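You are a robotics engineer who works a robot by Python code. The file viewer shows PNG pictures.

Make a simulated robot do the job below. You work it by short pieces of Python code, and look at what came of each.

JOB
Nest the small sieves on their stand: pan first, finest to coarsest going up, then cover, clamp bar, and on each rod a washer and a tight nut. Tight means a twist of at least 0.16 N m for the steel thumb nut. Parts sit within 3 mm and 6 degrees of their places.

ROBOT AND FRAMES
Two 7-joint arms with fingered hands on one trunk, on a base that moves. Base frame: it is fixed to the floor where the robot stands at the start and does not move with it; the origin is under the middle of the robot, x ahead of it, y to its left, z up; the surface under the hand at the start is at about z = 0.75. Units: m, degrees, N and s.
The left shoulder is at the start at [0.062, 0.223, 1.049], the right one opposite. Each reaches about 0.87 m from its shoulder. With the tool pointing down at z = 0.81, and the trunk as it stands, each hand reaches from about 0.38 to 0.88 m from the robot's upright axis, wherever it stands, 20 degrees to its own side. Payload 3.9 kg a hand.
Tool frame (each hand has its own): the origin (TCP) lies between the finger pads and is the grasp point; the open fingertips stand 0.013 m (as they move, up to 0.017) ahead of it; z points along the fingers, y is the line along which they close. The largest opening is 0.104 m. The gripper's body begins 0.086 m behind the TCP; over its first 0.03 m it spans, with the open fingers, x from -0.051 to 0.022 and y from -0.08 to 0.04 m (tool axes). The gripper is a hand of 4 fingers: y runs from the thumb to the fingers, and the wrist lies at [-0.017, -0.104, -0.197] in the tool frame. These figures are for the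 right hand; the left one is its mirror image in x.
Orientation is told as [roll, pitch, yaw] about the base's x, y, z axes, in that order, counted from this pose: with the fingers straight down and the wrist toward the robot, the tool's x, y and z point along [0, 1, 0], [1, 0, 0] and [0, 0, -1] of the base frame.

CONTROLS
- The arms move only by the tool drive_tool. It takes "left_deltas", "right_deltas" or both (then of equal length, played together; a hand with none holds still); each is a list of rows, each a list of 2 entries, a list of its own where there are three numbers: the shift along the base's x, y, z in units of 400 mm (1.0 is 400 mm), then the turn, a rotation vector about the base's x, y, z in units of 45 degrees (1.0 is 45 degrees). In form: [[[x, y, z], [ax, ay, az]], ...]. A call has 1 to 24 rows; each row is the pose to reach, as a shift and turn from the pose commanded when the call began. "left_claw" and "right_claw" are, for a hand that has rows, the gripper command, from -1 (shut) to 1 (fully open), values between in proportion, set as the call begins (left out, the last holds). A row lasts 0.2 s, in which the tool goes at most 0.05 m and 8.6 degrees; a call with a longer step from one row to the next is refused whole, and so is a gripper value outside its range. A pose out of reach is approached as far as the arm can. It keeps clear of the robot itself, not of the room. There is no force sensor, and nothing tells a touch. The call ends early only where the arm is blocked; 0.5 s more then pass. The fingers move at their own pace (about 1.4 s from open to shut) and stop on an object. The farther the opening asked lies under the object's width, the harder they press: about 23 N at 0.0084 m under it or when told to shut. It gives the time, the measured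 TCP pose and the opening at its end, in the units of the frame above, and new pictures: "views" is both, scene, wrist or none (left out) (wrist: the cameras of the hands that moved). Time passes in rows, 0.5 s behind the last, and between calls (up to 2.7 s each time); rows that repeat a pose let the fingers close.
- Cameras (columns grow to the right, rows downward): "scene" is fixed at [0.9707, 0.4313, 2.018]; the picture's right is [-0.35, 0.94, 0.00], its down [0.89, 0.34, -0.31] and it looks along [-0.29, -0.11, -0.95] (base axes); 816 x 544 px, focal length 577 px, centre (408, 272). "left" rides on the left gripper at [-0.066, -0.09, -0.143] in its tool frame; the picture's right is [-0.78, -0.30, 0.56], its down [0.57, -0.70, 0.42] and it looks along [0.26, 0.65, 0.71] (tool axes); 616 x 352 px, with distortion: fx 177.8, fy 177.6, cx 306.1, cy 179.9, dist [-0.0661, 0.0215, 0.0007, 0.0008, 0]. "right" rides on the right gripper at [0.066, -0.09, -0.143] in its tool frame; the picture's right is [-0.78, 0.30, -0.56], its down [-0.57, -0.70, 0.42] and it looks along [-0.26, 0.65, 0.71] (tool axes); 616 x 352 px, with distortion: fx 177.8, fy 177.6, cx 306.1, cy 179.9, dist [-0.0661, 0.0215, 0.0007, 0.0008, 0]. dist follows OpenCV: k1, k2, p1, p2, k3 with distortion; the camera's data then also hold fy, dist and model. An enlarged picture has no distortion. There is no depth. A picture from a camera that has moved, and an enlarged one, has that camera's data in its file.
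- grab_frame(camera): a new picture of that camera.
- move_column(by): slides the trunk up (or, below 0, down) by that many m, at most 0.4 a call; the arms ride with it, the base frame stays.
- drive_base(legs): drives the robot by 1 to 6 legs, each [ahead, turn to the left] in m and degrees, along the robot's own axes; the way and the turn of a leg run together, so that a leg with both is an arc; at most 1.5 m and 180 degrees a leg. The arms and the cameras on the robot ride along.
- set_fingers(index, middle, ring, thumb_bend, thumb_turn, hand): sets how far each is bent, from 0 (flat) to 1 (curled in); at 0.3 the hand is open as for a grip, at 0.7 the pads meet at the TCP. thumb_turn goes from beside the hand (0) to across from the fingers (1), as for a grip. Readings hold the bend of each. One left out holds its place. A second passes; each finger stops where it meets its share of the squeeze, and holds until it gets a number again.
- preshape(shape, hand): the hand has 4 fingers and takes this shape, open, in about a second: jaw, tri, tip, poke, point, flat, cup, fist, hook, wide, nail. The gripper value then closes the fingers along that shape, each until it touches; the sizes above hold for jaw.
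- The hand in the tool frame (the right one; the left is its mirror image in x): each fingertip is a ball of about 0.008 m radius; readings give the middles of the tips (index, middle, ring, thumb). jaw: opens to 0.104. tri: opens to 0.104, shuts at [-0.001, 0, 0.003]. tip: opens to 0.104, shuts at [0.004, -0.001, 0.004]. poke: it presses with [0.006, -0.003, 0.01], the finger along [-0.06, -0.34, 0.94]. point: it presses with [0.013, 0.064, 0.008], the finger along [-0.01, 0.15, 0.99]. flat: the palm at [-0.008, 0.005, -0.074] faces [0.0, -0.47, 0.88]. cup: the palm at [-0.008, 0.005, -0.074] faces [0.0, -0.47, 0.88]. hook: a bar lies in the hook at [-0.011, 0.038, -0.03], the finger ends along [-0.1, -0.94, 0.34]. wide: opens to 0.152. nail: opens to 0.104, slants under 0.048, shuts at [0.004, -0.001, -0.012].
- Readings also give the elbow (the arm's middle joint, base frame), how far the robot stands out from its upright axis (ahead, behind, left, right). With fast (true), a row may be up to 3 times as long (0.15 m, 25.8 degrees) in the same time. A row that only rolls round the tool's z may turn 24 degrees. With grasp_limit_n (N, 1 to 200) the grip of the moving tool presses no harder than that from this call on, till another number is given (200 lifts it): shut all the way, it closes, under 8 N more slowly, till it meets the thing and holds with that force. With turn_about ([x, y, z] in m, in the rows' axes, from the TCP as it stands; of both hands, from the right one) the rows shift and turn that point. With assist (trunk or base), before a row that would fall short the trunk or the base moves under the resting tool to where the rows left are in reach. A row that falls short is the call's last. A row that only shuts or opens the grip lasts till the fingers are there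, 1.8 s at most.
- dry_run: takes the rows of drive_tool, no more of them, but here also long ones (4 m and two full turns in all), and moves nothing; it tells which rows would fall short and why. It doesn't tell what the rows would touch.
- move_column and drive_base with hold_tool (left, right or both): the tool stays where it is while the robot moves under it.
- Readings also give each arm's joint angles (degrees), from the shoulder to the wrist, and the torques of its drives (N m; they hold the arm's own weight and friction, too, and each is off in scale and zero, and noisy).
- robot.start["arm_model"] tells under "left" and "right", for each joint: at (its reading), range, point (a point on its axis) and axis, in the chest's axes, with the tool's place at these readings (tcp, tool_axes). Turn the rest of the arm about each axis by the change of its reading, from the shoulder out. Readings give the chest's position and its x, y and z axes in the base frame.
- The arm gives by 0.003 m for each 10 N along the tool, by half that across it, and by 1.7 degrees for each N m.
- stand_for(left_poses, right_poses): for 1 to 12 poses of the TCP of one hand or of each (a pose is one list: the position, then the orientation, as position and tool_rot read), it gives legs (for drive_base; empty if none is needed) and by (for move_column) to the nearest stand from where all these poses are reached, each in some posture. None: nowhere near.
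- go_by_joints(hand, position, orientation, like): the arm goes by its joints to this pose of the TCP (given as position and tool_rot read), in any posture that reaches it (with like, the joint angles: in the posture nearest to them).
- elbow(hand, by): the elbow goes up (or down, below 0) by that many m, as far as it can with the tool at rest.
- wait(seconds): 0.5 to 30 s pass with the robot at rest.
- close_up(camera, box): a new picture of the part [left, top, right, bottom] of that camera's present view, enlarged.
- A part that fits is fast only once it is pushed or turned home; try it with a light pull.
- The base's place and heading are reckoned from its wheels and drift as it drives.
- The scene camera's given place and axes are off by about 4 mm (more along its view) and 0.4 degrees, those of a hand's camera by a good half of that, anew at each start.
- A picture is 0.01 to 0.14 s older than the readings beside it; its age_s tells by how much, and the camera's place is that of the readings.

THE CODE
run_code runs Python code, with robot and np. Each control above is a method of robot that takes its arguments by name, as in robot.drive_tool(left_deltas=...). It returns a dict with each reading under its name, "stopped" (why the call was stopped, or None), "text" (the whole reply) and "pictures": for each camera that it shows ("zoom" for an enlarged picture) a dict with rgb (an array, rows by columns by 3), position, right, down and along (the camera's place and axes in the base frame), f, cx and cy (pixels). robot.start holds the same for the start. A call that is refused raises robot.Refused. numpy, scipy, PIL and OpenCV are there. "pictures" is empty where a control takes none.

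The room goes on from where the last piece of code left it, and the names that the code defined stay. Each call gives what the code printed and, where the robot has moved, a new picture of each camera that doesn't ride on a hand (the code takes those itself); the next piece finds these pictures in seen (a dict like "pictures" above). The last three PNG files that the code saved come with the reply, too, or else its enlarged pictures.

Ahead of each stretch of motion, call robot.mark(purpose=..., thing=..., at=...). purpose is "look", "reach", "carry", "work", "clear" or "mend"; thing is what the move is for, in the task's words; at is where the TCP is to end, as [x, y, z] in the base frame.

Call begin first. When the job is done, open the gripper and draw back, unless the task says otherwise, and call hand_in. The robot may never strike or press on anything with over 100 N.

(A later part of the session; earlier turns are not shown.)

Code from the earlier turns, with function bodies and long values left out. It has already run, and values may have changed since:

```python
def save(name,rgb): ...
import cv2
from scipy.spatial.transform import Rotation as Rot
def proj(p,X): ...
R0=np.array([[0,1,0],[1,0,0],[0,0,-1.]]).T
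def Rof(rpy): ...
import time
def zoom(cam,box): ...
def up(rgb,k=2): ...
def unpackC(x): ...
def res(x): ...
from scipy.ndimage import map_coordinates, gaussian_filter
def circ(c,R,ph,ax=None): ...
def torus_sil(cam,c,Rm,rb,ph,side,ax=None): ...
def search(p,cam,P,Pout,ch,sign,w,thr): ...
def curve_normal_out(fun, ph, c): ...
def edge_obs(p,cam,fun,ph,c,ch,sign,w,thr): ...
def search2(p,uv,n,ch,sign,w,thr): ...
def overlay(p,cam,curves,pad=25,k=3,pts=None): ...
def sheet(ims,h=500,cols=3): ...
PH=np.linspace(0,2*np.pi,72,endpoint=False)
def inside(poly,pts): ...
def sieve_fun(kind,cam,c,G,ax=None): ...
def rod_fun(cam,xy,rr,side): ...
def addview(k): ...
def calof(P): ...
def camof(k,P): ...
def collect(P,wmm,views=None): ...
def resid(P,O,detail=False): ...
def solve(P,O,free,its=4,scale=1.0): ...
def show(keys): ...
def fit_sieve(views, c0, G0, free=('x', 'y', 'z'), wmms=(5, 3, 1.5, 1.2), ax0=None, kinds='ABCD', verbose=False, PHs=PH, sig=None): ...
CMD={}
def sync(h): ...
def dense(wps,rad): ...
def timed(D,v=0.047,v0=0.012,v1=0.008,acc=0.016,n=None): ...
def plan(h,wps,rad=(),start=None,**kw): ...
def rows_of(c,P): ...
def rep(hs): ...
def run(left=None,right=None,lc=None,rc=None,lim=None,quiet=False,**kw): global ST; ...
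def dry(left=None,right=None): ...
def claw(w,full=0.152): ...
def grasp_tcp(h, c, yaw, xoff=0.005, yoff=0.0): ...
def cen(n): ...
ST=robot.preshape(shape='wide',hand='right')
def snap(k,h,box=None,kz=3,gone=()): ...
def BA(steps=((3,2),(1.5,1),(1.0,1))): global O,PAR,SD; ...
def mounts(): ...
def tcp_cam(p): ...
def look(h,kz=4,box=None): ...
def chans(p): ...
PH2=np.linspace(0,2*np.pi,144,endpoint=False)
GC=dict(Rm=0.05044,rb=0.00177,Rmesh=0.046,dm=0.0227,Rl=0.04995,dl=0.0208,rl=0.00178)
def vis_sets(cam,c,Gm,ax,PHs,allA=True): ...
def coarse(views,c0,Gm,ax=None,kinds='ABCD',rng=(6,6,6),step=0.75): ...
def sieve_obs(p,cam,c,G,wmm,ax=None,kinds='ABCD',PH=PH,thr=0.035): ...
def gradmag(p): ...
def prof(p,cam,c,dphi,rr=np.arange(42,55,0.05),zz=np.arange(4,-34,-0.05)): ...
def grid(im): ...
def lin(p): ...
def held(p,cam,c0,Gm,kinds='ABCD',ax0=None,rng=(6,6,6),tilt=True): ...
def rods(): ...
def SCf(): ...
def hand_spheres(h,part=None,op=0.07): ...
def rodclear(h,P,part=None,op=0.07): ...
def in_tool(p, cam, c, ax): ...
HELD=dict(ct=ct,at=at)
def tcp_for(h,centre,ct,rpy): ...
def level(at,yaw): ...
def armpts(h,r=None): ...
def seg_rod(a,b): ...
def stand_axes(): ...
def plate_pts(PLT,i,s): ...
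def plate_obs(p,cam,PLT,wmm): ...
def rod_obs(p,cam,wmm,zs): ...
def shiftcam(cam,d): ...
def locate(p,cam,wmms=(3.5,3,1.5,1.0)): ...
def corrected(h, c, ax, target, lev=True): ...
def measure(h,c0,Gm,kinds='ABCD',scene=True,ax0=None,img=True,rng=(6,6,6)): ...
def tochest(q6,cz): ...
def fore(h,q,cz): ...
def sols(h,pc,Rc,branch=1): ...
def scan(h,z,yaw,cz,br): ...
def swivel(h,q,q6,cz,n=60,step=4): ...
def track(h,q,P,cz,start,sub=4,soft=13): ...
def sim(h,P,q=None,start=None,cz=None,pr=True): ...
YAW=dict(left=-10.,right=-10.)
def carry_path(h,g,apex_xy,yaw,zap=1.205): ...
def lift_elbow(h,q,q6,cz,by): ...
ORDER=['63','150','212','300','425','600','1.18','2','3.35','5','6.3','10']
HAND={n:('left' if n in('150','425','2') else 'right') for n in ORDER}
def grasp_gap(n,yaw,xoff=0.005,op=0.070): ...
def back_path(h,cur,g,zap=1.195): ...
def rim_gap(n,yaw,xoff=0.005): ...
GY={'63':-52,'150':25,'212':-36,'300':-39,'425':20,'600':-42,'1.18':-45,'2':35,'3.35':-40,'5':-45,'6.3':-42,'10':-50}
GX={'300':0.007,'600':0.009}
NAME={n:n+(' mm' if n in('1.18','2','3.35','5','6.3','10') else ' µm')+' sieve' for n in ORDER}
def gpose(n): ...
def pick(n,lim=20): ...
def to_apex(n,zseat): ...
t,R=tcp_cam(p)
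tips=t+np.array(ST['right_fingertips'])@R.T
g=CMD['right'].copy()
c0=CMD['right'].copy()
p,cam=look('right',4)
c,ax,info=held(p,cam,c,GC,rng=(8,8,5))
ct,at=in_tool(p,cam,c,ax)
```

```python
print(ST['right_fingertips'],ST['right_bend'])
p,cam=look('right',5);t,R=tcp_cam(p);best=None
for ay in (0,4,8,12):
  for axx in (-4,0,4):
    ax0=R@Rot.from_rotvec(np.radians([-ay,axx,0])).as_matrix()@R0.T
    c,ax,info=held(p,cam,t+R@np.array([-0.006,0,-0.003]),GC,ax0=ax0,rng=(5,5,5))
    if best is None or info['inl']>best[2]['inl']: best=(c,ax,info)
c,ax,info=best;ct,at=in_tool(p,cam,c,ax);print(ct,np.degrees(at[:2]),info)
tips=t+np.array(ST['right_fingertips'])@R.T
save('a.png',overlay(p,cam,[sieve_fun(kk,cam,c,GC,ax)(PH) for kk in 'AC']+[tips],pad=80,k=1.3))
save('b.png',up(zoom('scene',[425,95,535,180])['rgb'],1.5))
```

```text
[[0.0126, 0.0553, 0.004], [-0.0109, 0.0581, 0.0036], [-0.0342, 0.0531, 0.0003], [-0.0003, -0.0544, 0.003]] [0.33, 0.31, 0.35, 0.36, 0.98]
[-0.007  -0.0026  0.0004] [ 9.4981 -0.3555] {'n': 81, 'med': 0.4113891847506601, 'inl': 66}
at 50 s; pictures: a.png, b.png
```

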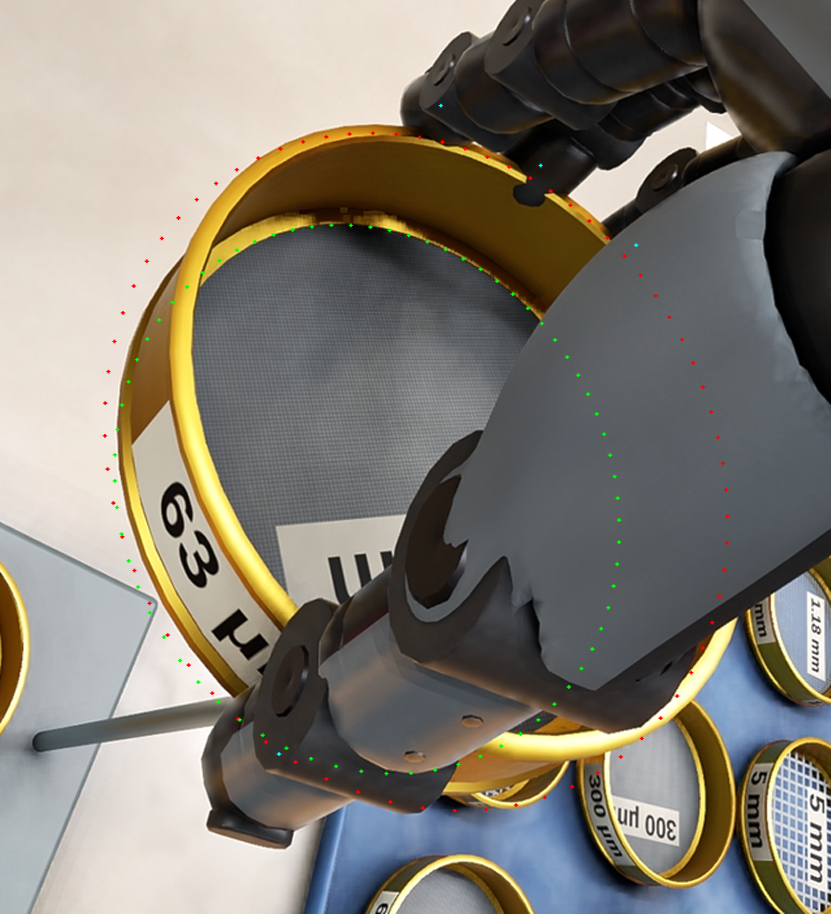

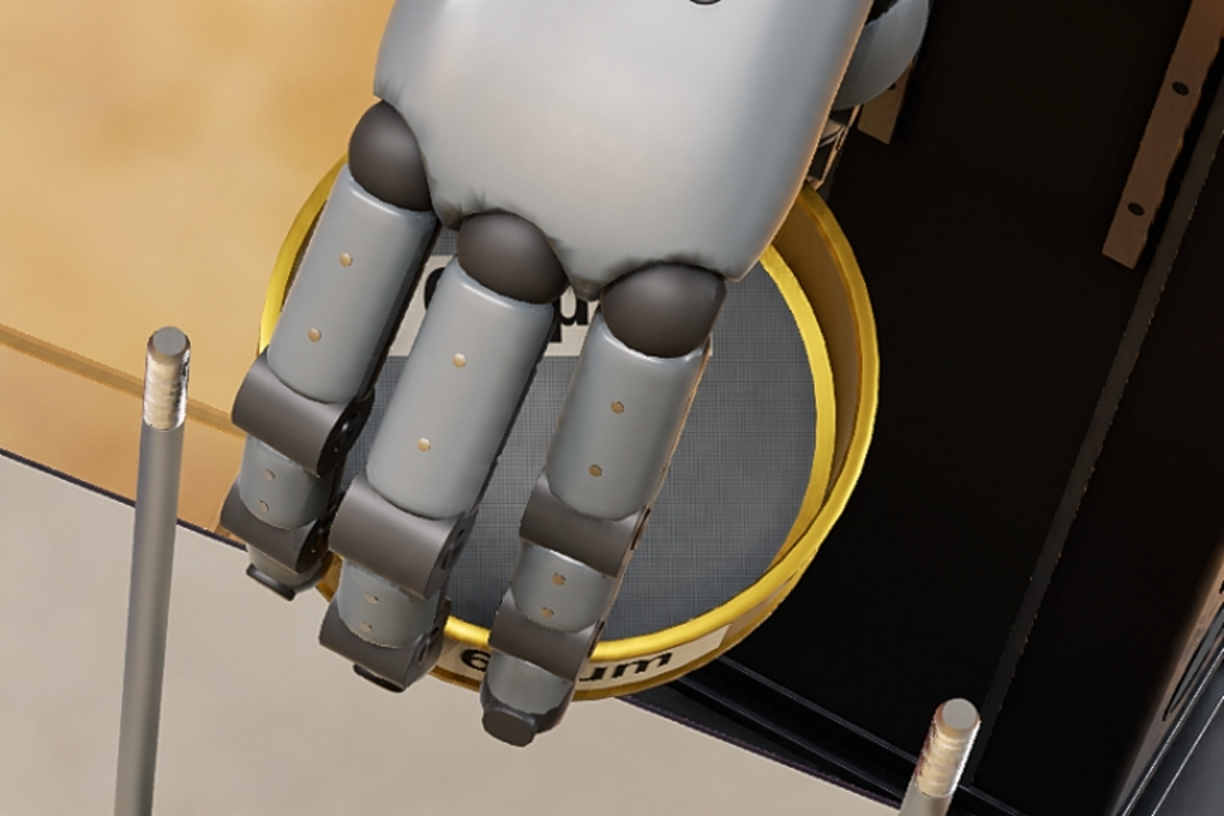

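```python
def coarse2(views,c0,Gm,ax,kinds='ABCD',rng=(6,6,6),step=1.0):
    g=[np.arange(-r,r+.01,step)/1000 if r else np.array([0.]) for r in rng];Dl=np.array(np.meshgrid(*g,indexing='ij')).reshape(3,-1).T;sc=np.zeros(len(Dl))
    for p,cam in views:
        F,U,vis,ppm=vis_sets(cam,c0,Gm,ax,PH,allA=False)
        if 'gx' not in p:
            im=cv2.GaussianBlur(p['yel'],(0,0),max(0.7,0.5*ppm));p['gx']=cv2.Sobel(im,cv2.CV_32F,1,0)/8*ppm;p['gy']=cv2.Sobel(im,cv2.CV_32F,0,1)/8*ppm
        for k in kinds:
            if vis[k].sum()<2: continue
            ph=PH[vis[k]];P=F[k](ph);uv=proj(cam,P);tg=proj(cam,F[k](ph+1e-3))-uv;n=np.c_[tg[:,1],-tg[:,0]];n/=np.linalg.norm(n,axis=1)[:,None]
            n*=np.sign(((uv-U[k].mean(0))*n).sum(1))[:,None]*(-1 if k in'AD' else 1)
            u=proj(cam,(P[None]+Dl[:,None]).reshape(-1,3)).reshape(len(Dl),-1,2)
            gg=map_coordinates(p['gx'],[u[...,1],u[...,0]],order=1)*n[:,0]+map_coordinates(p['gy'],[u[...,1],u[...,0]],order=1)*n[:,1]
            sc+=np.tanh(np.clip(gg,0,None)/0.2).sum(1)
    return np.array(c0)+Dl[np.argmax(sc)],sc.max()
def held_wide(views,c0,Gm,kinds='ABCD',tr=12,ts=3,rng=(7,7,8),a0=(0,0)):
    vs=[(lin(p),cam) for p,cam in views];res_=[]
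    for a in np.arange(-tr,tr+.1,ts)+a0[0]:
        for b in np.arange(-tr,tr+.1,ts)+a0[1]:
            ax=Rot.from_rotvec(np.radians([-b,a,0])).as_matrix();c,s=coarse2(vs,c0,Gm,ax,kinds,rng,1.5);res_.append((s,c,ax))
    res_.sort(key=lambda r:-r[0]);best=None
    for s,c,ax in res_[:4]:
        c,ax,Q,info=fit_sieve(vs,c,Gm,('x','y','z','a','b'),wmms=(2.5,1.5,1,0.6),ax0=ax,kinds=kinds,PHs=PH2)
        if best is None or info['inl']>best[2]['inl']: best=(c,ax,info)
    return best
t0=time.time();c,ax,info=held_wide([(p,cam)],t+R@np.array([-0.006,0,-0.004]),GC);ct,at=in_tool(p,cam,c,ax);print(c,np.degrees(ax[:2,2]),ct,np.degrees(at[:2]),info,time.time()-t0)
save('a.png',overlay(p,cam,[sieve_fun(kk,cam,c,GC,ax)(PH) for kk in 'AC']+[tips],pad=80,k=1.3))
print('tips below rim plane mm',np.round(-1000*(tips-c)@ax[:,2],1))
```

```text
[0.4468 0.3515 1.2032] [9.0473 5.0624] [-0.0103  0.0035 -0.003 ] [6.7103 7.8457] {'n': 160, 'med': 0.322983090247545, 'inl': 141} 4.385343313217163
tips below rim plane mm [-2.9 -0.9 -0.7 12.7]
at 50 s; pictures: a.png
```

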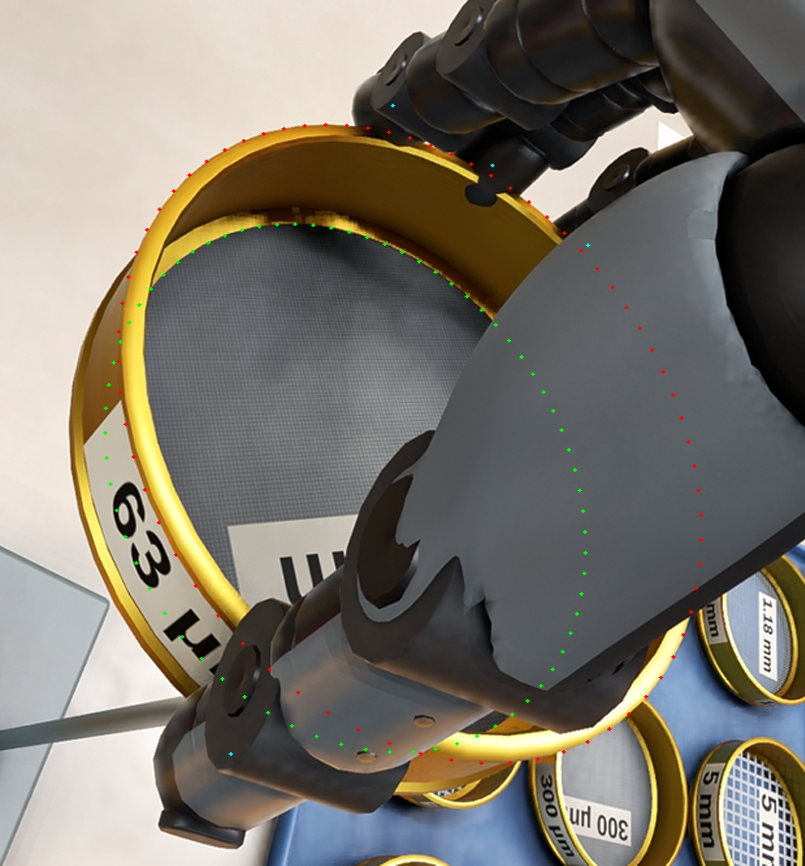

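```python
rpy=level(at,-10);hov=tcp_for('right',[*SCf(),0.857],ct,rpy);print(hov,rpy)
P=plan('right',[[*hov[:2],1.0,*rpy],[*hov,*rpy]],[0.03],v0=0.02,v=0.048,acc=0.018);sim('right',P);rc=rodclear('right',P,(ct,0.0522,ct[2]+0.031),0.06);print(rc);d=dry(right=P)
assert rc[0]>0.012 and 'every row is in reach' in d['text']
run(right=P);print(ST['right_bend'],ST['right_fingertips'])
p,cam=look('right',4,[96,60,401,352]);camL,info=locate(p,cam);print(info)
c,ax,info=held_wide([(p,camL)],[*SCf(),0.855],GC,tr=9);ct,at=in_tool(p,camL,c,ax);print(np.round(1000*(c[:2]-SCf()),1),c[2],np.degrees(ax[:2,2]),ct,np.degrees(at[:2]),info)
save('a.png',overlay(p,camL,[sieve_fun(kk,camL,c,GC,ax)(PH) for kk in 'AC'],pad=120,k=1.3))
save('b.png',up(zoom('scene',[400,175,520,265])['rgb'],1.5))
```

```text
[0.4436 0.3669 0.8547] [  6.79    -7.8705 -10.4676]
right rows 9 forearm gap 37 mm at row 8 end gap 37 min margin 15 (j6) end q [  86.   36.  -89.  122. -143.   84.  -66.] elbow [0.34  0.035 1.165]
(0.018, 0, 75)
every row is in reach
right fingertips at the last pose, as now bent (base frame): [[0.499, 0.369, 0.859], [0.498, 0.346, 0.857], [0.489, 0.324, 0.857], [0.389, 0.377, 0.844]]
right at [  0.444    0.3677   0.8544   6.7     -7.8    -10.3   ] err mm [ 0.4  0.8 -0.3] deg [-0.1  0.1  0.2] open 0.0949 q [86.2, 35.8, -89.2, 122.0, -142.5, 83.6, -65.6] elb [0.3393, 0.0367, 1.1658]
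t 52.1 chest [0.0252, 0.3835, 1.1462] stopped None
[0.33, 0.32, 0.35, 0.36, 0.98] [[0.0115, 0.0543, 0.0028], [-0.0111, 0.0568, 0.0031], [-0.0346, 0.0528, 0.0028], [0.0, -0.0558, 0.0019]]
{'d_mm': [-0.3, -0.1, 0.2], 'd_deg': [0.0, 0.06, -0.15], 'rods': [('L', 36), ('R', 8)], 'plate': [(0, 7), (2, 30), (3, 16)], 'med': 0.16}
[-1.6  1.6] 0.8551781241685826 [1.058  1.5581] [-0.0108  0.0023 -0.0033] [8.3764 8.5313] {'n': 154, 'med': 0.24453692836780022, 'inl': 133}
at 52 s; pictures: scene, a.png, b.png
```

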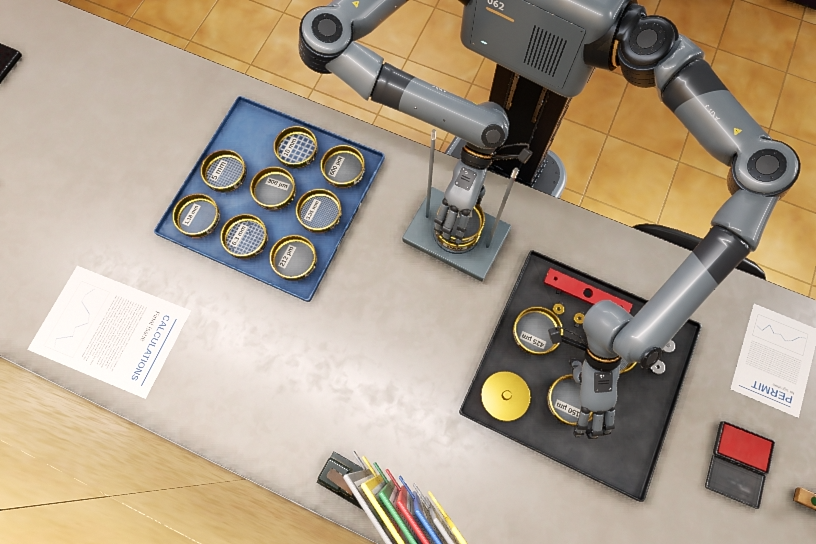

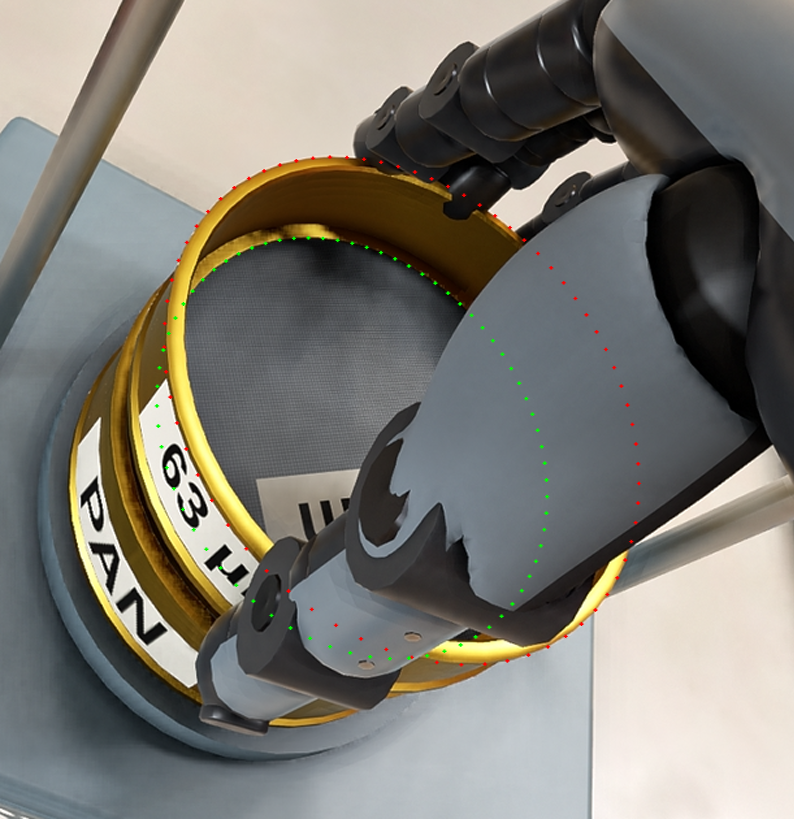

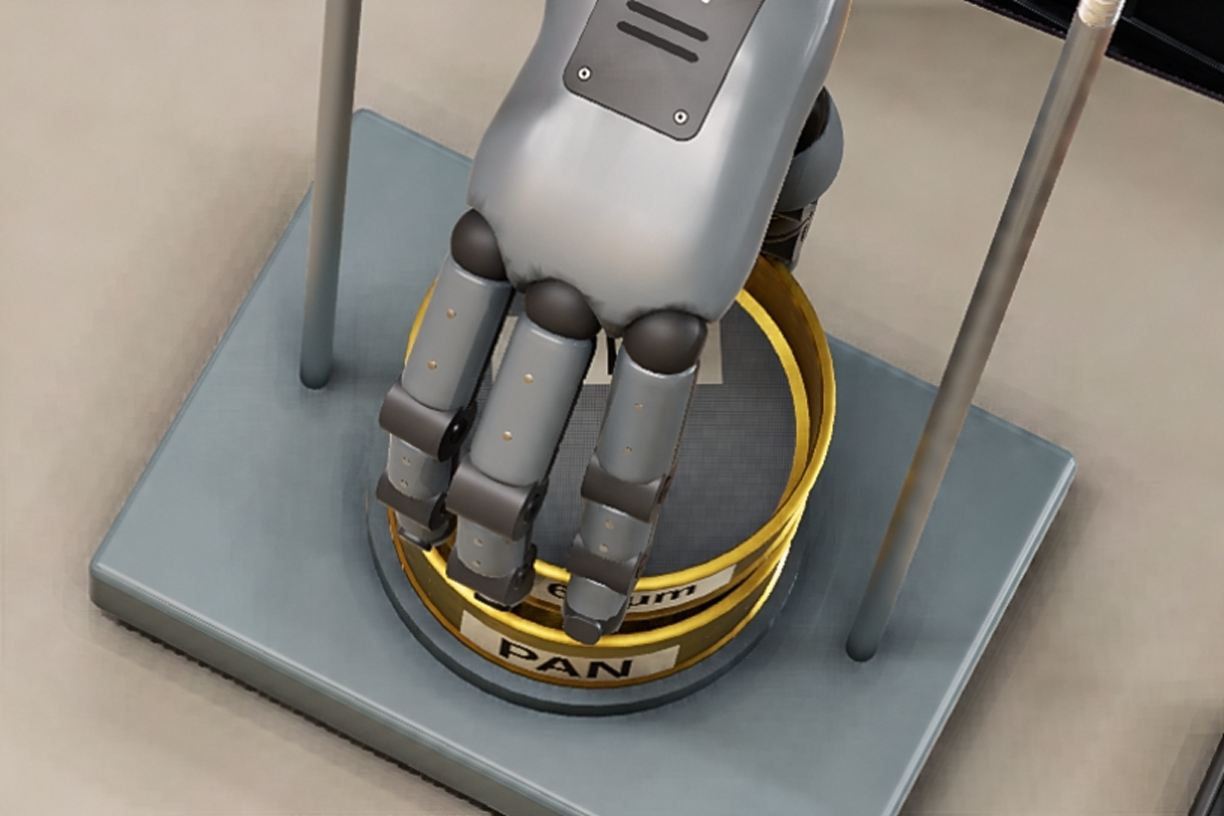

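```python
c,ax=measure('right',c,GC,ax0=ax,rng=(2,2,2),img=False)
def seat(h,c,ax,zseat,extra=0.0005,lev=True):
    a=corrected(h,c,ax,[*SCf(),c[2]-0.001],lev);b=corrected(h,c,ax,[*SCf(),zseat-extra],lev)
    n=max(2,int(np.ceil((a[2]-b[2])/0.004)))
    run(**{h:np.vstack([[a],np.linspace(a,b,n+1)[1:]])});print(ST[h+'_joint torques'],ST[h+'_bend'])
print(ST['right_joint torques'])
seat('right',c,ax,0.843)
c,ax=measure('right',[*SCf(),0.843],GC,rng=(4,4,4))
```

```text
{'d_mm': [-0.3, -0.1, 0.3], 'd_deg': [0.0, 0.07, -0.15], 'rods': [('L', 36), ('R', 10)], 'plate': [(0, 7), (2, 31), (3, 17)], 'med': 0.18}
hand [0.4432 0.3575 0.8552] [1.1  1.63] {'n': 151, 'med': 0.2706357184578573, 'inl': 131}
scene [0.4433 0.3575 0.8552] {'n': 109, 'med': 0.3652332518391046, 'inl': 104}
=> off centre mm [-1.6  1.6] z 0.8552 tilt [1.03 1.59] in tool [-0.0108  0.0023 -0.0032]
[15.09, 5.17, 8.0, -0.58, -0.42, 0.06, 0.13]
right at [  0.4441   0.3662   0.843    8.4     -8.5    -10.5   ] err mm [-1.1  0.8  0.6] deg [-0.2  0.1  0.2] open 0.0954 q [84.9, 36.3, -90.7, 122.5, -146.0, 82.3, -63.5] elb [0.3408, 0.0347, 1.1583]
t 53.6 chest [0.0251, 0.3835, 1.1462] stopped None
[13.83, 5.73, 7.44, -0.1, -0.21, 0.13, 0.09] [0.33, 0.32, 0.35, 0.34, 0.98]
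{'d_mm': [-0.4, -0.1, 0.9], 'd_deg': [0.06, 0.06, -0.09], 'rods': [('L', 33), ('R', 11)], 'plate': [(0, 7), (2, 29), (3, 17)], 'med': 0.27}
hand [0.4442 0.3553 0.8437] [-0.15  0.22] {'n': 145, 'med': 0.24969945155290213, 'inl': 140}
scene [0.4442 0.3553 0.8437] {'n': 77, 'med': 0.36173714299795484, 'inl': 76}
=> off centre mm [-0.6 -0.6] z 0.8437 tilt [-0.21  0.19] in tool [-0.0105  0.0021 -0.0034]
at 54 s; pictures: scene, m.png
```

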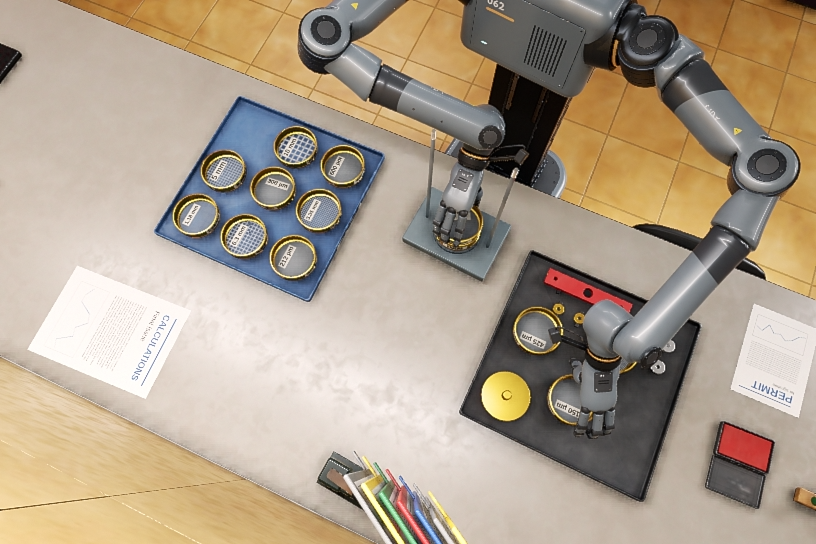

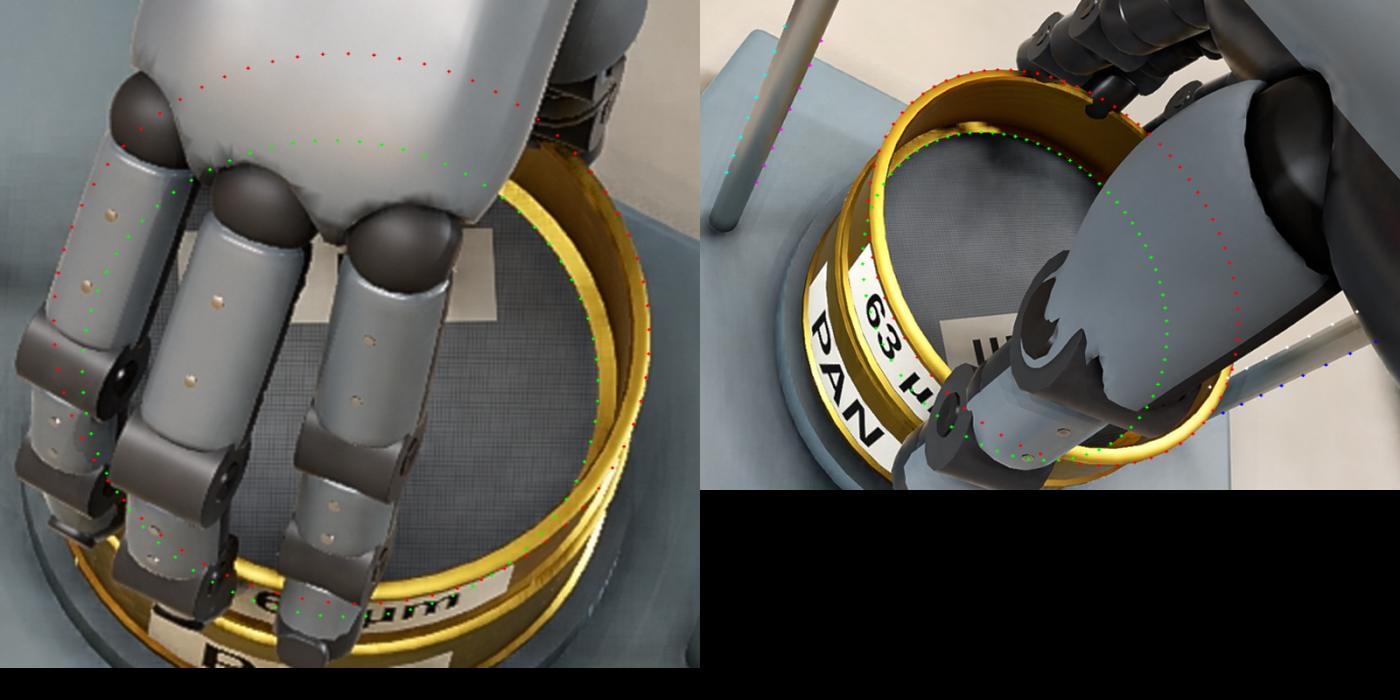

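```python
STACK={'pan':0.8192}
def release(n,nxt=None,h=None,zap=1.195,wps=None):
    h=h or HAND[n];cur=CMD[h].copy()
    robot.mark(purpose='clear',thing=NAME.get(n,n),at=[float(cur[0]),float(cur[1]),zap])
    run(**{h:[cur],h[0]+'c':claw(0.125)},quiet=True)
    c,ax=measure(h,[*SCf(),SEATZ],GC,rng=(4,4,4),img=True);STACK[n]=c[2]
    return c,ax
def go_next(h,nxt,zap=1.195):
    cur=CMD[h].copy();g=gpose(nxt) if isinstance(nxt,str) else np.array(nxt[1]);sgn=1 if h=='left' else -1;u,v=stand_axes();pre=np.r_[cur[:2],0]+sgn*v*0.19
    zap=max(zap,cur[2]+0.05)
    wp=[[cur[0],cur[1],min(cur[2]+0.10,zap-0.03),*cur[3:]],[cur[0],cur[1],zap,0,0,YAW[h]],[pre[0]+0.02*(h=='left'),pre[1],zap,0,0,YAW[h]+sgn*8],[g[0],g[1],0.92,0,0,g[5]],[g[0],g[1],0.83,0,0,g[5]]]
    P=plan(h,wp,[0.0,(0.03,0.03),(0.06,0.12),(0.12,0.07)],v=0.049,v1=0.012);Qs=sim(h,P);rc=rodclear(h,P);print(rc);assert rc[0]>0.012
    d=robot.dry_run(**{h+'_deltas':rows_of(CMD[h],P[np.linspace(0,len(P)-1,min(24,len(P))).round().astype(int)])});assert 'every row is in reach' in d['text'],d['text']
    robot.mark(purpose='reach',thing=NAME[nxt] if isinstance(nxt,str) else nxt[0],at=list(map(float,P[-1][:3])))
    run(**{h:P})
SEATZ=0.8437
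c,ax=release('63')
assert abs(c[2]-0.8435)<0.002 and np.abs(np.degrees(ax[:2,2])).max()<1.2
go_next('right','212')
```

```text
{'d_mm': [-0.5, -0.2, 0.8], 'd_deg': [0.05, 0.05, -0.09], 'rods': [('L', 33), ('R', 10)], 'plate': [(0, 7), (2, 29), (3, 16)], 'med': 0.26}
hand [0.4441 0.3552 0.8432] [0.16 0.05] {'n': 142, 'med': 0.2249875993226469, 'inl': 141}
scene [0.4439 0.3552 0.8432] {'n': 84, 'med': 0.33774707388751657, 'inl': 82}
=> off centre mm [-0.8 -0.7] z 0.8433 tilt [ 0.09 -0.03] in tool [-0.0107  0.0018 -0.0032]
right rows 22 forearm gap 39 mm at row 0 end gap 235 min margin 13 (j6) end q [  70.   59.  -76.   80. -127.   62. -107.] elbow [ 0.258 -0.071  1.138]
(0.0221, 0, 15)
right at [  0.6375   0.0303   0.8289  -0.1      0.4    -35.6   ] err mm [-2.6 -1.4 -1.1] deg [-0.1  0.4  0.4] open 0.1249 q [69.6, 59.4, -76.3, 79.8, -126.3, 61.8, -107.5] elb [0.2534, -0.0758, 1.1399]
t 60.1 chest [0.025, 0.3826, 1.1446] stopped None
at 60 s; pictures: scene, m.png
```

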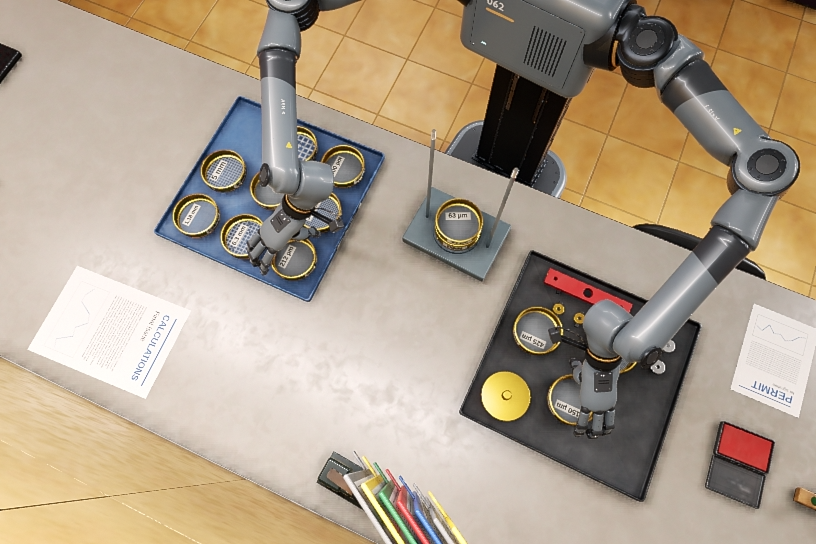

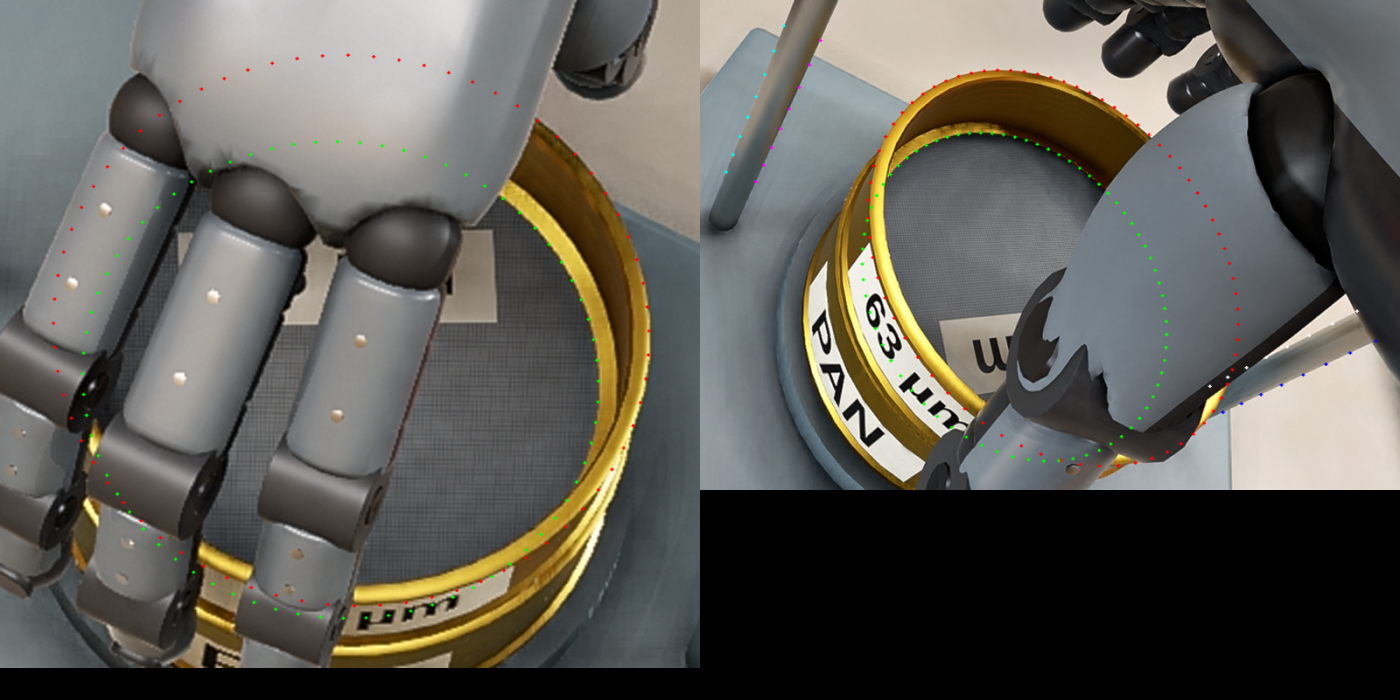

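```python
def simcycle(n,q,start):
    h=HAND[n];k=ORDER.index(n)+1;g_=gpose(n);hv=grasp_tcp(h,[*SCf(),0],YAW[h])
    Pa=plan(h,[g_],start=start);wp,rd=carry_path(h,g_,hv[:2],YAW[h],1.2);Pb=plan(h,wp,rd,start=g_);Pc=plan(h,[[*hv[:2],0.809+0.024*k,0,0,YAW[h]]],start=Pb[-1])
    return sim(h,np.vstack([Pa,Pb,Pc]),q,start)
for n in('150','212'):
    h=HAND[n]
    for by in(0,0.04,0.07,0.09,0.11):
        qa=lift_elbow(h,ST[h+'_joint angles'],CMD[h],1.145,by) if by else ST[h+'_joint angles'];print(by,np.round(qa),fore(h,qa,1.145)[1],end=' ');simcycle(n,qa,CMD[h])
```

```text
0 [  68.   82.  -86.   80. -115.   47. -114.] [0.336  0.807  1.1795] left rows 30 forearm gap 10 mm at row 29 end gap 10 min margin 13 (j4) end q [  85.   56.  -89.  129. -133.   77.  -80.] elbow [0.42  0.693 1.188]
0.04 [  89.   78. -116.   79. -106.   38. -110.] [0.3549 0.782  1.2211] left rows 30 forearm gap 10 mm at row 29 end gap 10 min margin 13 (j4) end q [ 108.   50. -110.  128. -126.   65.  -66.] elbow [0.416 0.638 1.275]
0.07 [ 102.   72. -137.   78.  -98.   31. -107.] [0.3694 0.7547 1.2502] left rows 30 forearm gap 23 mm at row 29 end gap 23 min margin 13 (j3) end q [ 122.   41. -122.  127. -122.   54.  -56.] elbow [0.395 0.582 1.33 ]
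0.09 [ 105.   70. -143.   77.  -95.   28. -106.] [0.3747 0.7431 1.2594] left rows 30 forearm gap 23 mm at row 29 end gap 23 min margin 13 (j3) end q [ 122.   41. -122.  127. -122.   54.  -56.] elbow [0.395 0.582 1.33 ]
0.11 [ 105.   70. -143.   77.  -95.   28. -106.] [0.3747 0.7431 1.2594] left rows 30 forearm gap 23 mm at row 29 end gap 23 min margin 13 (j3) end q [ 122.   41. -122.  127. -122.   54.  -56.] elbow [0.395 0.582 1.33 ]
0 [  70.   59.  -76.   80. -126.   62. -108.] [ 0.2567 -0.0721  1.1374] right rows 29 forearm gap 8 mm at row 28 end gap 8 min margin 13 (j6) end q [  90.   37.  -85.  117. -127.   84.  -77.] elbow [0.34  0.038 1.189]
0.04 [  82.   59.  -94.   79. -119.   56. -102.] [ 0.2711 -0.06    1.1775] right rows 29 forearm gap 10 mm at row 28 end gap 10 min margin 22 (j6) end q [ 104.   36.  -96.  116. -119.   74.  -70.] elbow [0.339 0.065 1.248]
0.07 [  92.   57. -109.   78. -112.   49.  -98.] [ 0.2834 -0.0429  1.21  ] right rows 29 forearm gap 20 mm at row 28 end gap 20 min margin 26 (j4) end q [ 116.   32. -106.  115. -113.   64.  -64.] elbow [0.328 0.103 1.301]
0.09 [  98.   54. -120.   78. -106.   44.  -96.] [ 0.2925 -0.0263  1.2315] right rows 29 forearm gap 34 mm at row 28 end gap 34 min margin 25 (j1) end q [ 126.   27. -114.  114. -107.   56.  -60.] elbow [0.313 0.14  1.337]
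0.11 [ 104.   50. -130.   77. -100.   39.  -94.] [ 0.3016 -0.0061  1.2509] right rows 29 forearm gap 40 mm at row 28 end gap 40 min margin 15 (j1) end q [ 137.   20. -122.  113. -101.   45.  -57.] elbow [0.288 0.188 1.368]
at 60 s; pictures: none, as the robot has not moved
```

```python
DEPTH=0.011
def gpose(n): return np.r_[grasp_tcp(HAND[n],cen(n),GY[n],GX.get(n,0.005))-[0,0,DEPTH],0,0,GY[n]]
def inhand(h,c0=None,img=None,wide=False):
    p,cam=look(h,4);t,R=tcp_cam(p);c0=t+R@HELD['ct'] if c0 is None else c0
    c,ax,info=held(p,cam,c0,GC)
    if wide or info['inl']<125: c,ax,info=held_wide([(p,cam)],c0,GC,tr=9)
    ct,at=in_tool(p,cam,c,ax);HELD.update(ct=ct,at=at)
    tips=t+np.array(ST[h+'_fingertips'])@R.T
    print('in tool mm',np.round(1000*ct,1),'tilt',np.round(np.degrees(at[:2]),1),'tips below rim',np.round(-1000*(tips-c)@ax[:,2],1),'bend',ST[h+'_bend'],info)
    if img: save(img,overlay(p,cam,[sieve_fun(kk,cam,c,GC,ax)(PH) for kk in 'AC'],pad=80,k=1.0))
    return c,ax
def pick(n,lim=10,op=None):
    h=HAND[n];p,cam=look(h,3);c,ax,info=held(p,cam,cen(n),GC,rng=(4,4,4),tilt=False)
    t,R=tcp_cam(p);e=(t+np.array(ST[h+'_position']))/2-CMD[h][:3];print('seen-model mm',np.round(1000*(c-cen(n)),1),'tcp-cmd',np.round(1000*e,1),info)
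    g=gpose(n);corr=0.5*(c-cen(n))-0.5*e;assert np.abs(corr).max()<0.005 and info['inl']>100
    g[:3]+=corr
    robot.mark(purpose='reach',thing=NAME[n],at=list(map(float,g[:3])))
    run(**{h:plan(h,[g],v=0.025),h[0]+'c':None if op is None else claw(op)},quiet=True)
    run(**{h:[CMD[h]],h[0]+'c':-1},lim=lim);HELD['n']=n
    inhand(h,cen(n),'a.png')
robot.mark(purpose='reach',thing=NAME['150'],at=list(map(float,gpose('150')[:3])))
ST=robot.elbow(hand='left',by=0.07);rep(['left']);simcycle('150',ST['left_joint angles'],CMD['left'])
pick('150',10,0.13)
robot.mark(purpose='carry',thing=NAME['150'],at=[*map(float,SCf()),0.856])
tg=CMD['left'].copy();tg[2]+=0.035;run(left=plan('left',[tg],v0=0.005,acc=0.008,v1=0.012))
inhand('left',img='b.png')
```

```text
left at [ 0.7183  0.7074  0.831  -0.1     0.     25.    ] err mm [-0.7 -0.4  1. ] deg [-0.1  0.   0. ] open 0.1252 q [99.3, 74.1, -132.5, 78.2, -100.7, 32.4, -106.7] elb [0.3682, 0.7622, 1.2459]
t 61.6 chest [0.0246, 0.3843, 1.1466] stopped None
left rows 31 forearm gap 21 mm at row 30 end gap 21 min margin 14 (j4) end q [ 121.   41. -121.  127. -123.   55.  -57.] elbow [0.398 0.587 1.326]
seen-model mm [-0.3  1.4 -0.9] tcp-cmd [-0.4 -0.1  0.5] {'n': 180, 'med': 0.13017066580219588, 'inl': 180}
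left at [ 0.7188  0.7072  0.7726 -0.1     0.     25.    ] err mm [-0.2 -1.3  2.1] deg [-0.1  0.   0. ] open 0.1059 q [88.1, 70.0, -125.3, 73.1, -106.9, 30.5, -101.7] elb [0.3831, 0.7572, 1.2034]
t 64.2 chest [0.0246, 0.384, 1.1432] stopped None
in tool mm [  7.3  -1.7 -11.2] tilt [-0.2  0.1] tips below rim [13.5 14.7 11.2 11.9] bend [0.31, 0.33, 0.35, 0.38, 0.97] {'n': 164, 'med': 0.22062750625731548, 'inl': 161}
left at [ 0.7198  0.7087  0.8062 -0.1     0.     25.    ] err mm [0.8 0.2 0.7] deg [-0.1  0.   0. ] open 0.0996 q [91.9, 74.1, -124.7, 76.4, -104.9, 33.5, -105.8] elb [0.3709, 0.7667, 1.2231]
t 65.3 chest [0.0246, 0.3841, 1.1431] stopped None
in tool mm [ 8.5  0.2 -5.4] tilt [-4.9  3.4] tips below rim [3.9 7.3 4.2 8.5] bend [0.32, 0.33, 0.37, 0.22, 0.98] {'n': 161, 'med': 0.18986919602339608, 'inl': 160}
at 65 s; pictures: scene, a.png, b.png
```

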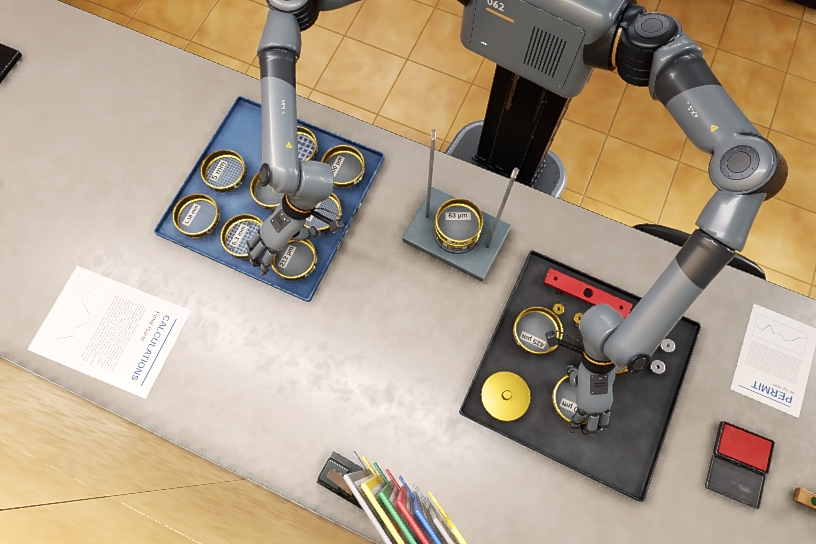

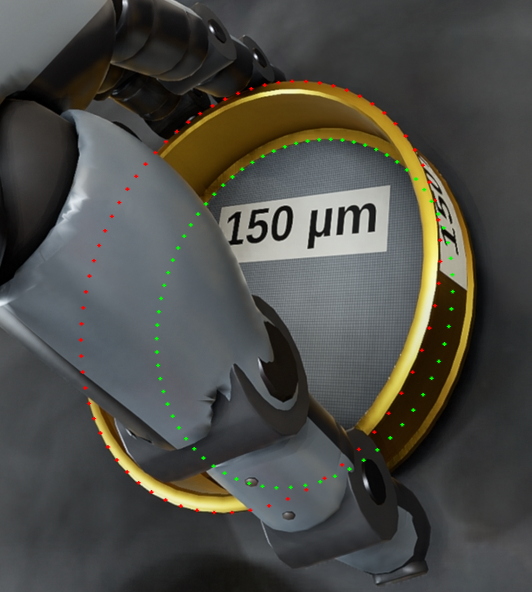

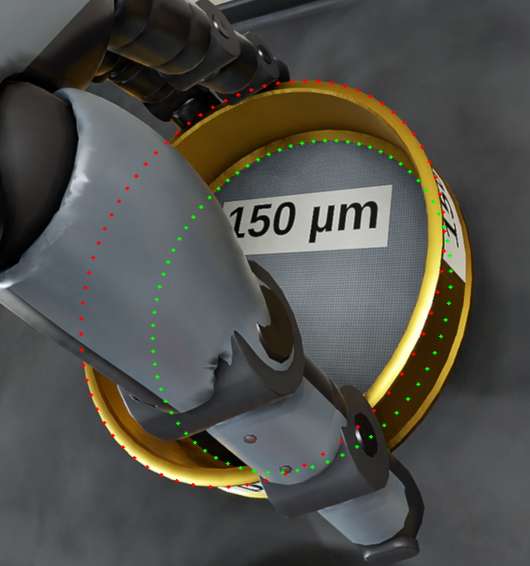

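```python
ST=robot.wait(seconds=3)
inhand('left',img='a.png');print(ST['left_fingertips'])
save('b.png',up(zoom('scene',[535,360,635,440])['rgb'],1.5))
```

```text
in tool mm [ 8.5  1.2 -4.8] tilt [-3.8  3.3] tips below rim [3.6 5.3 4.5 9.4] bend [0.31, 0.32, 0.36, 0.32, 0.98] {'n': 161, 'med': 0.20751210348477717, 'inl': 159}
[[-0.0115, 0.0567, 0.0034], [0.011, 0.0563, 0.0036], [0.0332, 0.0519, 0.001], [0.0006, -0.0611, 0.0016]]
at 68 s; pictures: scene, a.png, b.png
```

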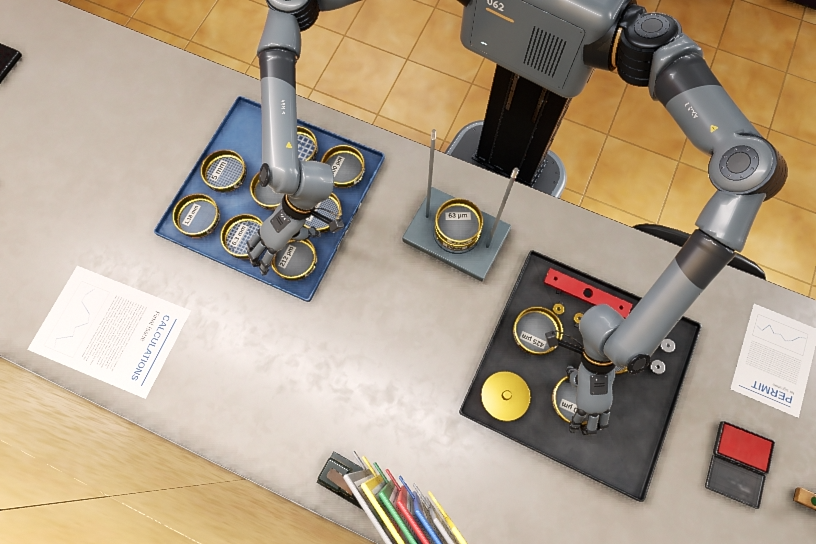

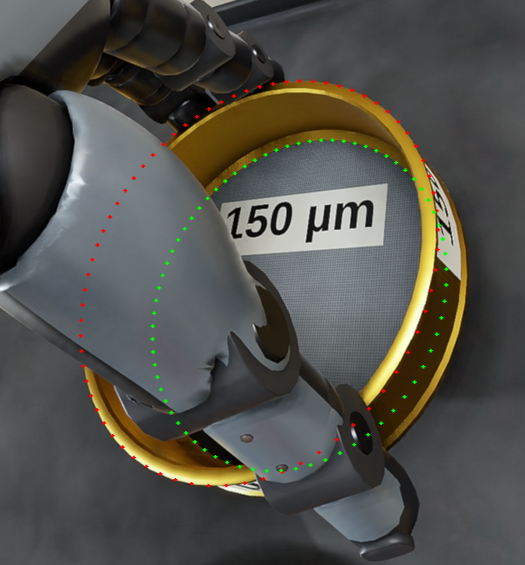

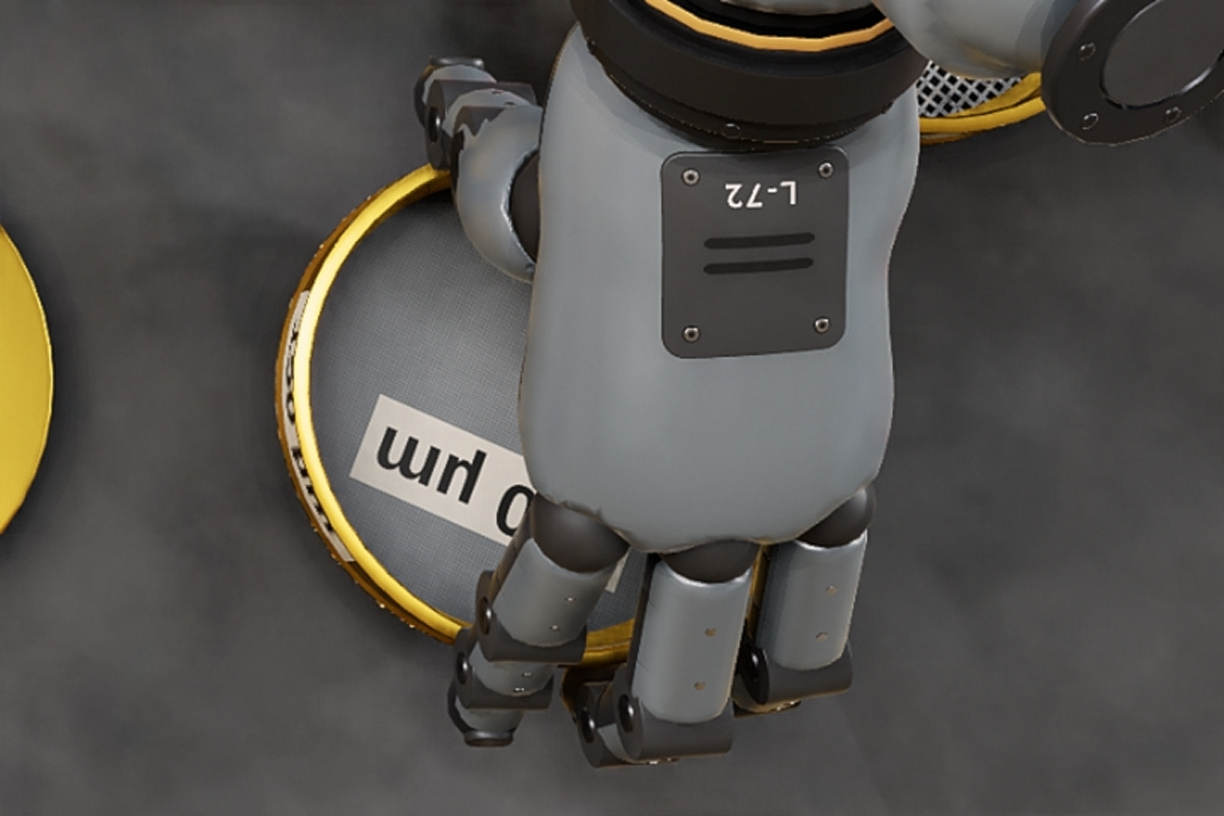

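```python
def carry(n,zseat,gap=0.015,zap=1.2,lift=True):
    h=HAND[n];ct,at=HELD['ct'],HELD['at'];rpy=level(at,YAW[h]);hv=tcp_for(h,[*SCf(),zseat+gap],ct,rpy);g=CMD[h]
    sgn=1 if h=='left' else -1;u,v=stand_axes();pre=np.r_[hv[:2],0]+sgn*v*0.19
    wp=[[g[0],g[1],0.89,*g[3:]],[pre[0]+0.02*(h=='left'),pre[1],zap,rpy[0],rpy[1],rpy[2]+sgn*8],[*hv[:2],zap,*rpy]]
    P1=plan(h,wp,[(0.05,0.1),(0.12,0.06)],v1=0.014,v0=0.01);P2=plan(h,[[*hv,*rpy]],start=P1[-1],v0=0.014)
    P=np.vstack([P1,P2])
    if len(P)<=25: P1=plan(h,wp+[[*hv,*rpy]],[(0.05,0.1),(0.12,0.06),(0.016,0.025)],v0=0.01);P=P1;P2=None
    sim(h,P);rc=rodclear(h,P,(ct,0.0522,ct[2]+0.031),0.06);print(rc);assert rc[0]>0.012
    d=robot.dry_run(**{h+'_deltas':rows_of(CMD[h],P[np.linspace(0,len(P)-1,min(24,len(P))).round().astype(int)])});assert 'every row is in reach' in d['text'],d['text']
    robot.mark(purpose='carry',thing=NAME[n],at=list(map(float,hv-[0,0,gap])))
    run(**{h:P1},quiet=P2 is not None)
    if P2 is not None: run(**{h:P2})
    return hover_measure(h,zseat+gap)
def hover_measure(h,z):
    p,cam=look(h,4,[215,60,520,352] if h=='left' else [96,60,401,352]);camL,info=locate(p,cam);print(info)
    c,ax,info=held_wide([(p,camL)],[*SCf(),z],GC,tr=6,rng=(7,7,7));ct,at=in_tool(p,camL,c,ax);HELD.update(ct=ct,at=at)
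    t,R=tcp_cam(p);tips=t+np.array(ST[h+'_fingertips'])@R.T
    print('off mm',np.round(1000*(c[:2]-SCf()),1),'z %.4f'%c[2],'tilt',np.round(np.degrees(ax[:2,2]),1),'in tool',np.round(1000*ct,1),np.round(np.degrees(at[:2]),1),'tips below rim',np.round(-1000*(tips-c)@ax[:,2],1),info)
    save('a.png',overlay(p,camL,[sieve_fun(kk,camL,c,GC,ax)(PH) for kk in 'AC'],pad=120,k=1.0))
    return c,ax,info
SEATZ=0.8673
c,ax,info=carry('150',SEATZ)
assert info['inl']>120 and np.abs(c[:2]-SCf()).max()<0.006 and c[2]>SEATZ+0.008
seat('left',c,ax,SEATZ)
c,ax=measure('left',[*SCf(),SEATZ],GC,rng=(4,4,4))
```

```text
left rows 26 forearm gap 29 mm at row 25 end gap 29 min margin 10 (j4) end q [ 117.   49. -114.  132. -128.   61.  -58.] elbow [0.4   0.629 1.311]
(0.0128, 15, 92)
left at [  0.4443   0.347    0.8775  -3.9     -3.4    -10.    ] err mm [ 1.9 -0.4 -0.5] deg [-0.1 -0.1 -0.1] open 0.1006 q [114.9, 49.9, -113.5, 131.5, -128.6, 61.7, -58.1] elb [0.4019, 0.6322, 1.3051]
t 74.6 chest [0.0254, 0.3834, 1.1451] stopped None
{'d_mm': [-1.6, 0.3, -0.7], 'd_deg': [0.0, -0.14, -0.15], 'rods': [('L', 19), ('R', 40)], 'plate': [(0, 5), (2, 18), (3, 23)], 'med': 0.26}
off mm [-0.  -0.8] z 0.8810 tilt [ 0.2 -1.1] in tool [ 8.2 -0.7 -3.4] [-5.   3.7] tips below rim [1.3 3.7 2.3 7.3] {'n': 164, 'med': 0.24969422170057756, 'inl': 144}
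left at [ 0.4417  0.3466  0.8677 -4.8    -4.3    -9.9   ] err mm [-0.7 -1.5  3.7] deg [ 0.1 -0.6 -0.1] open 0.0979 q [113.0, 49.2, -113.8, 132.0, -132.4, 62.5, -55.3] elb [0.4106, 0.6298, 1.2996]
t 76.1 chest [0.0238, 0.3832, 1.1466] stopped None
[8.47, 2.57, 3.86, -0.03, 0.49, 0.01, -0.25] [0.32, 0.32, 0.36, 0.21, 0.97]
{'d_mm': [-1.6, -0.3, -0.3], 'd_deg': [-0.06, -0.1, -0.09], 'rods': [('L', 15), ('R', 38)], 'plate': [(0, 6), (2, 18), (3, 24)], 'med': 0.25}
hand [0.4439 0.3559 0.8725] [-1.09 -5.44] {'n': 159, 'med': 0.20319635114613122, 'inl': 148}
scene [0.4441 0.3558 0.8725] {'n': 116, 'med': 0.20868523588277615, 'inl': 110}
=> off centre mm [-0.9 -0. ] z 0.8724 tilt [-1.08 -5.47] in tool [ 0.0074 -0.0001 -0.0045]
at 76 s; pictures: scene, a.png, m.png
```

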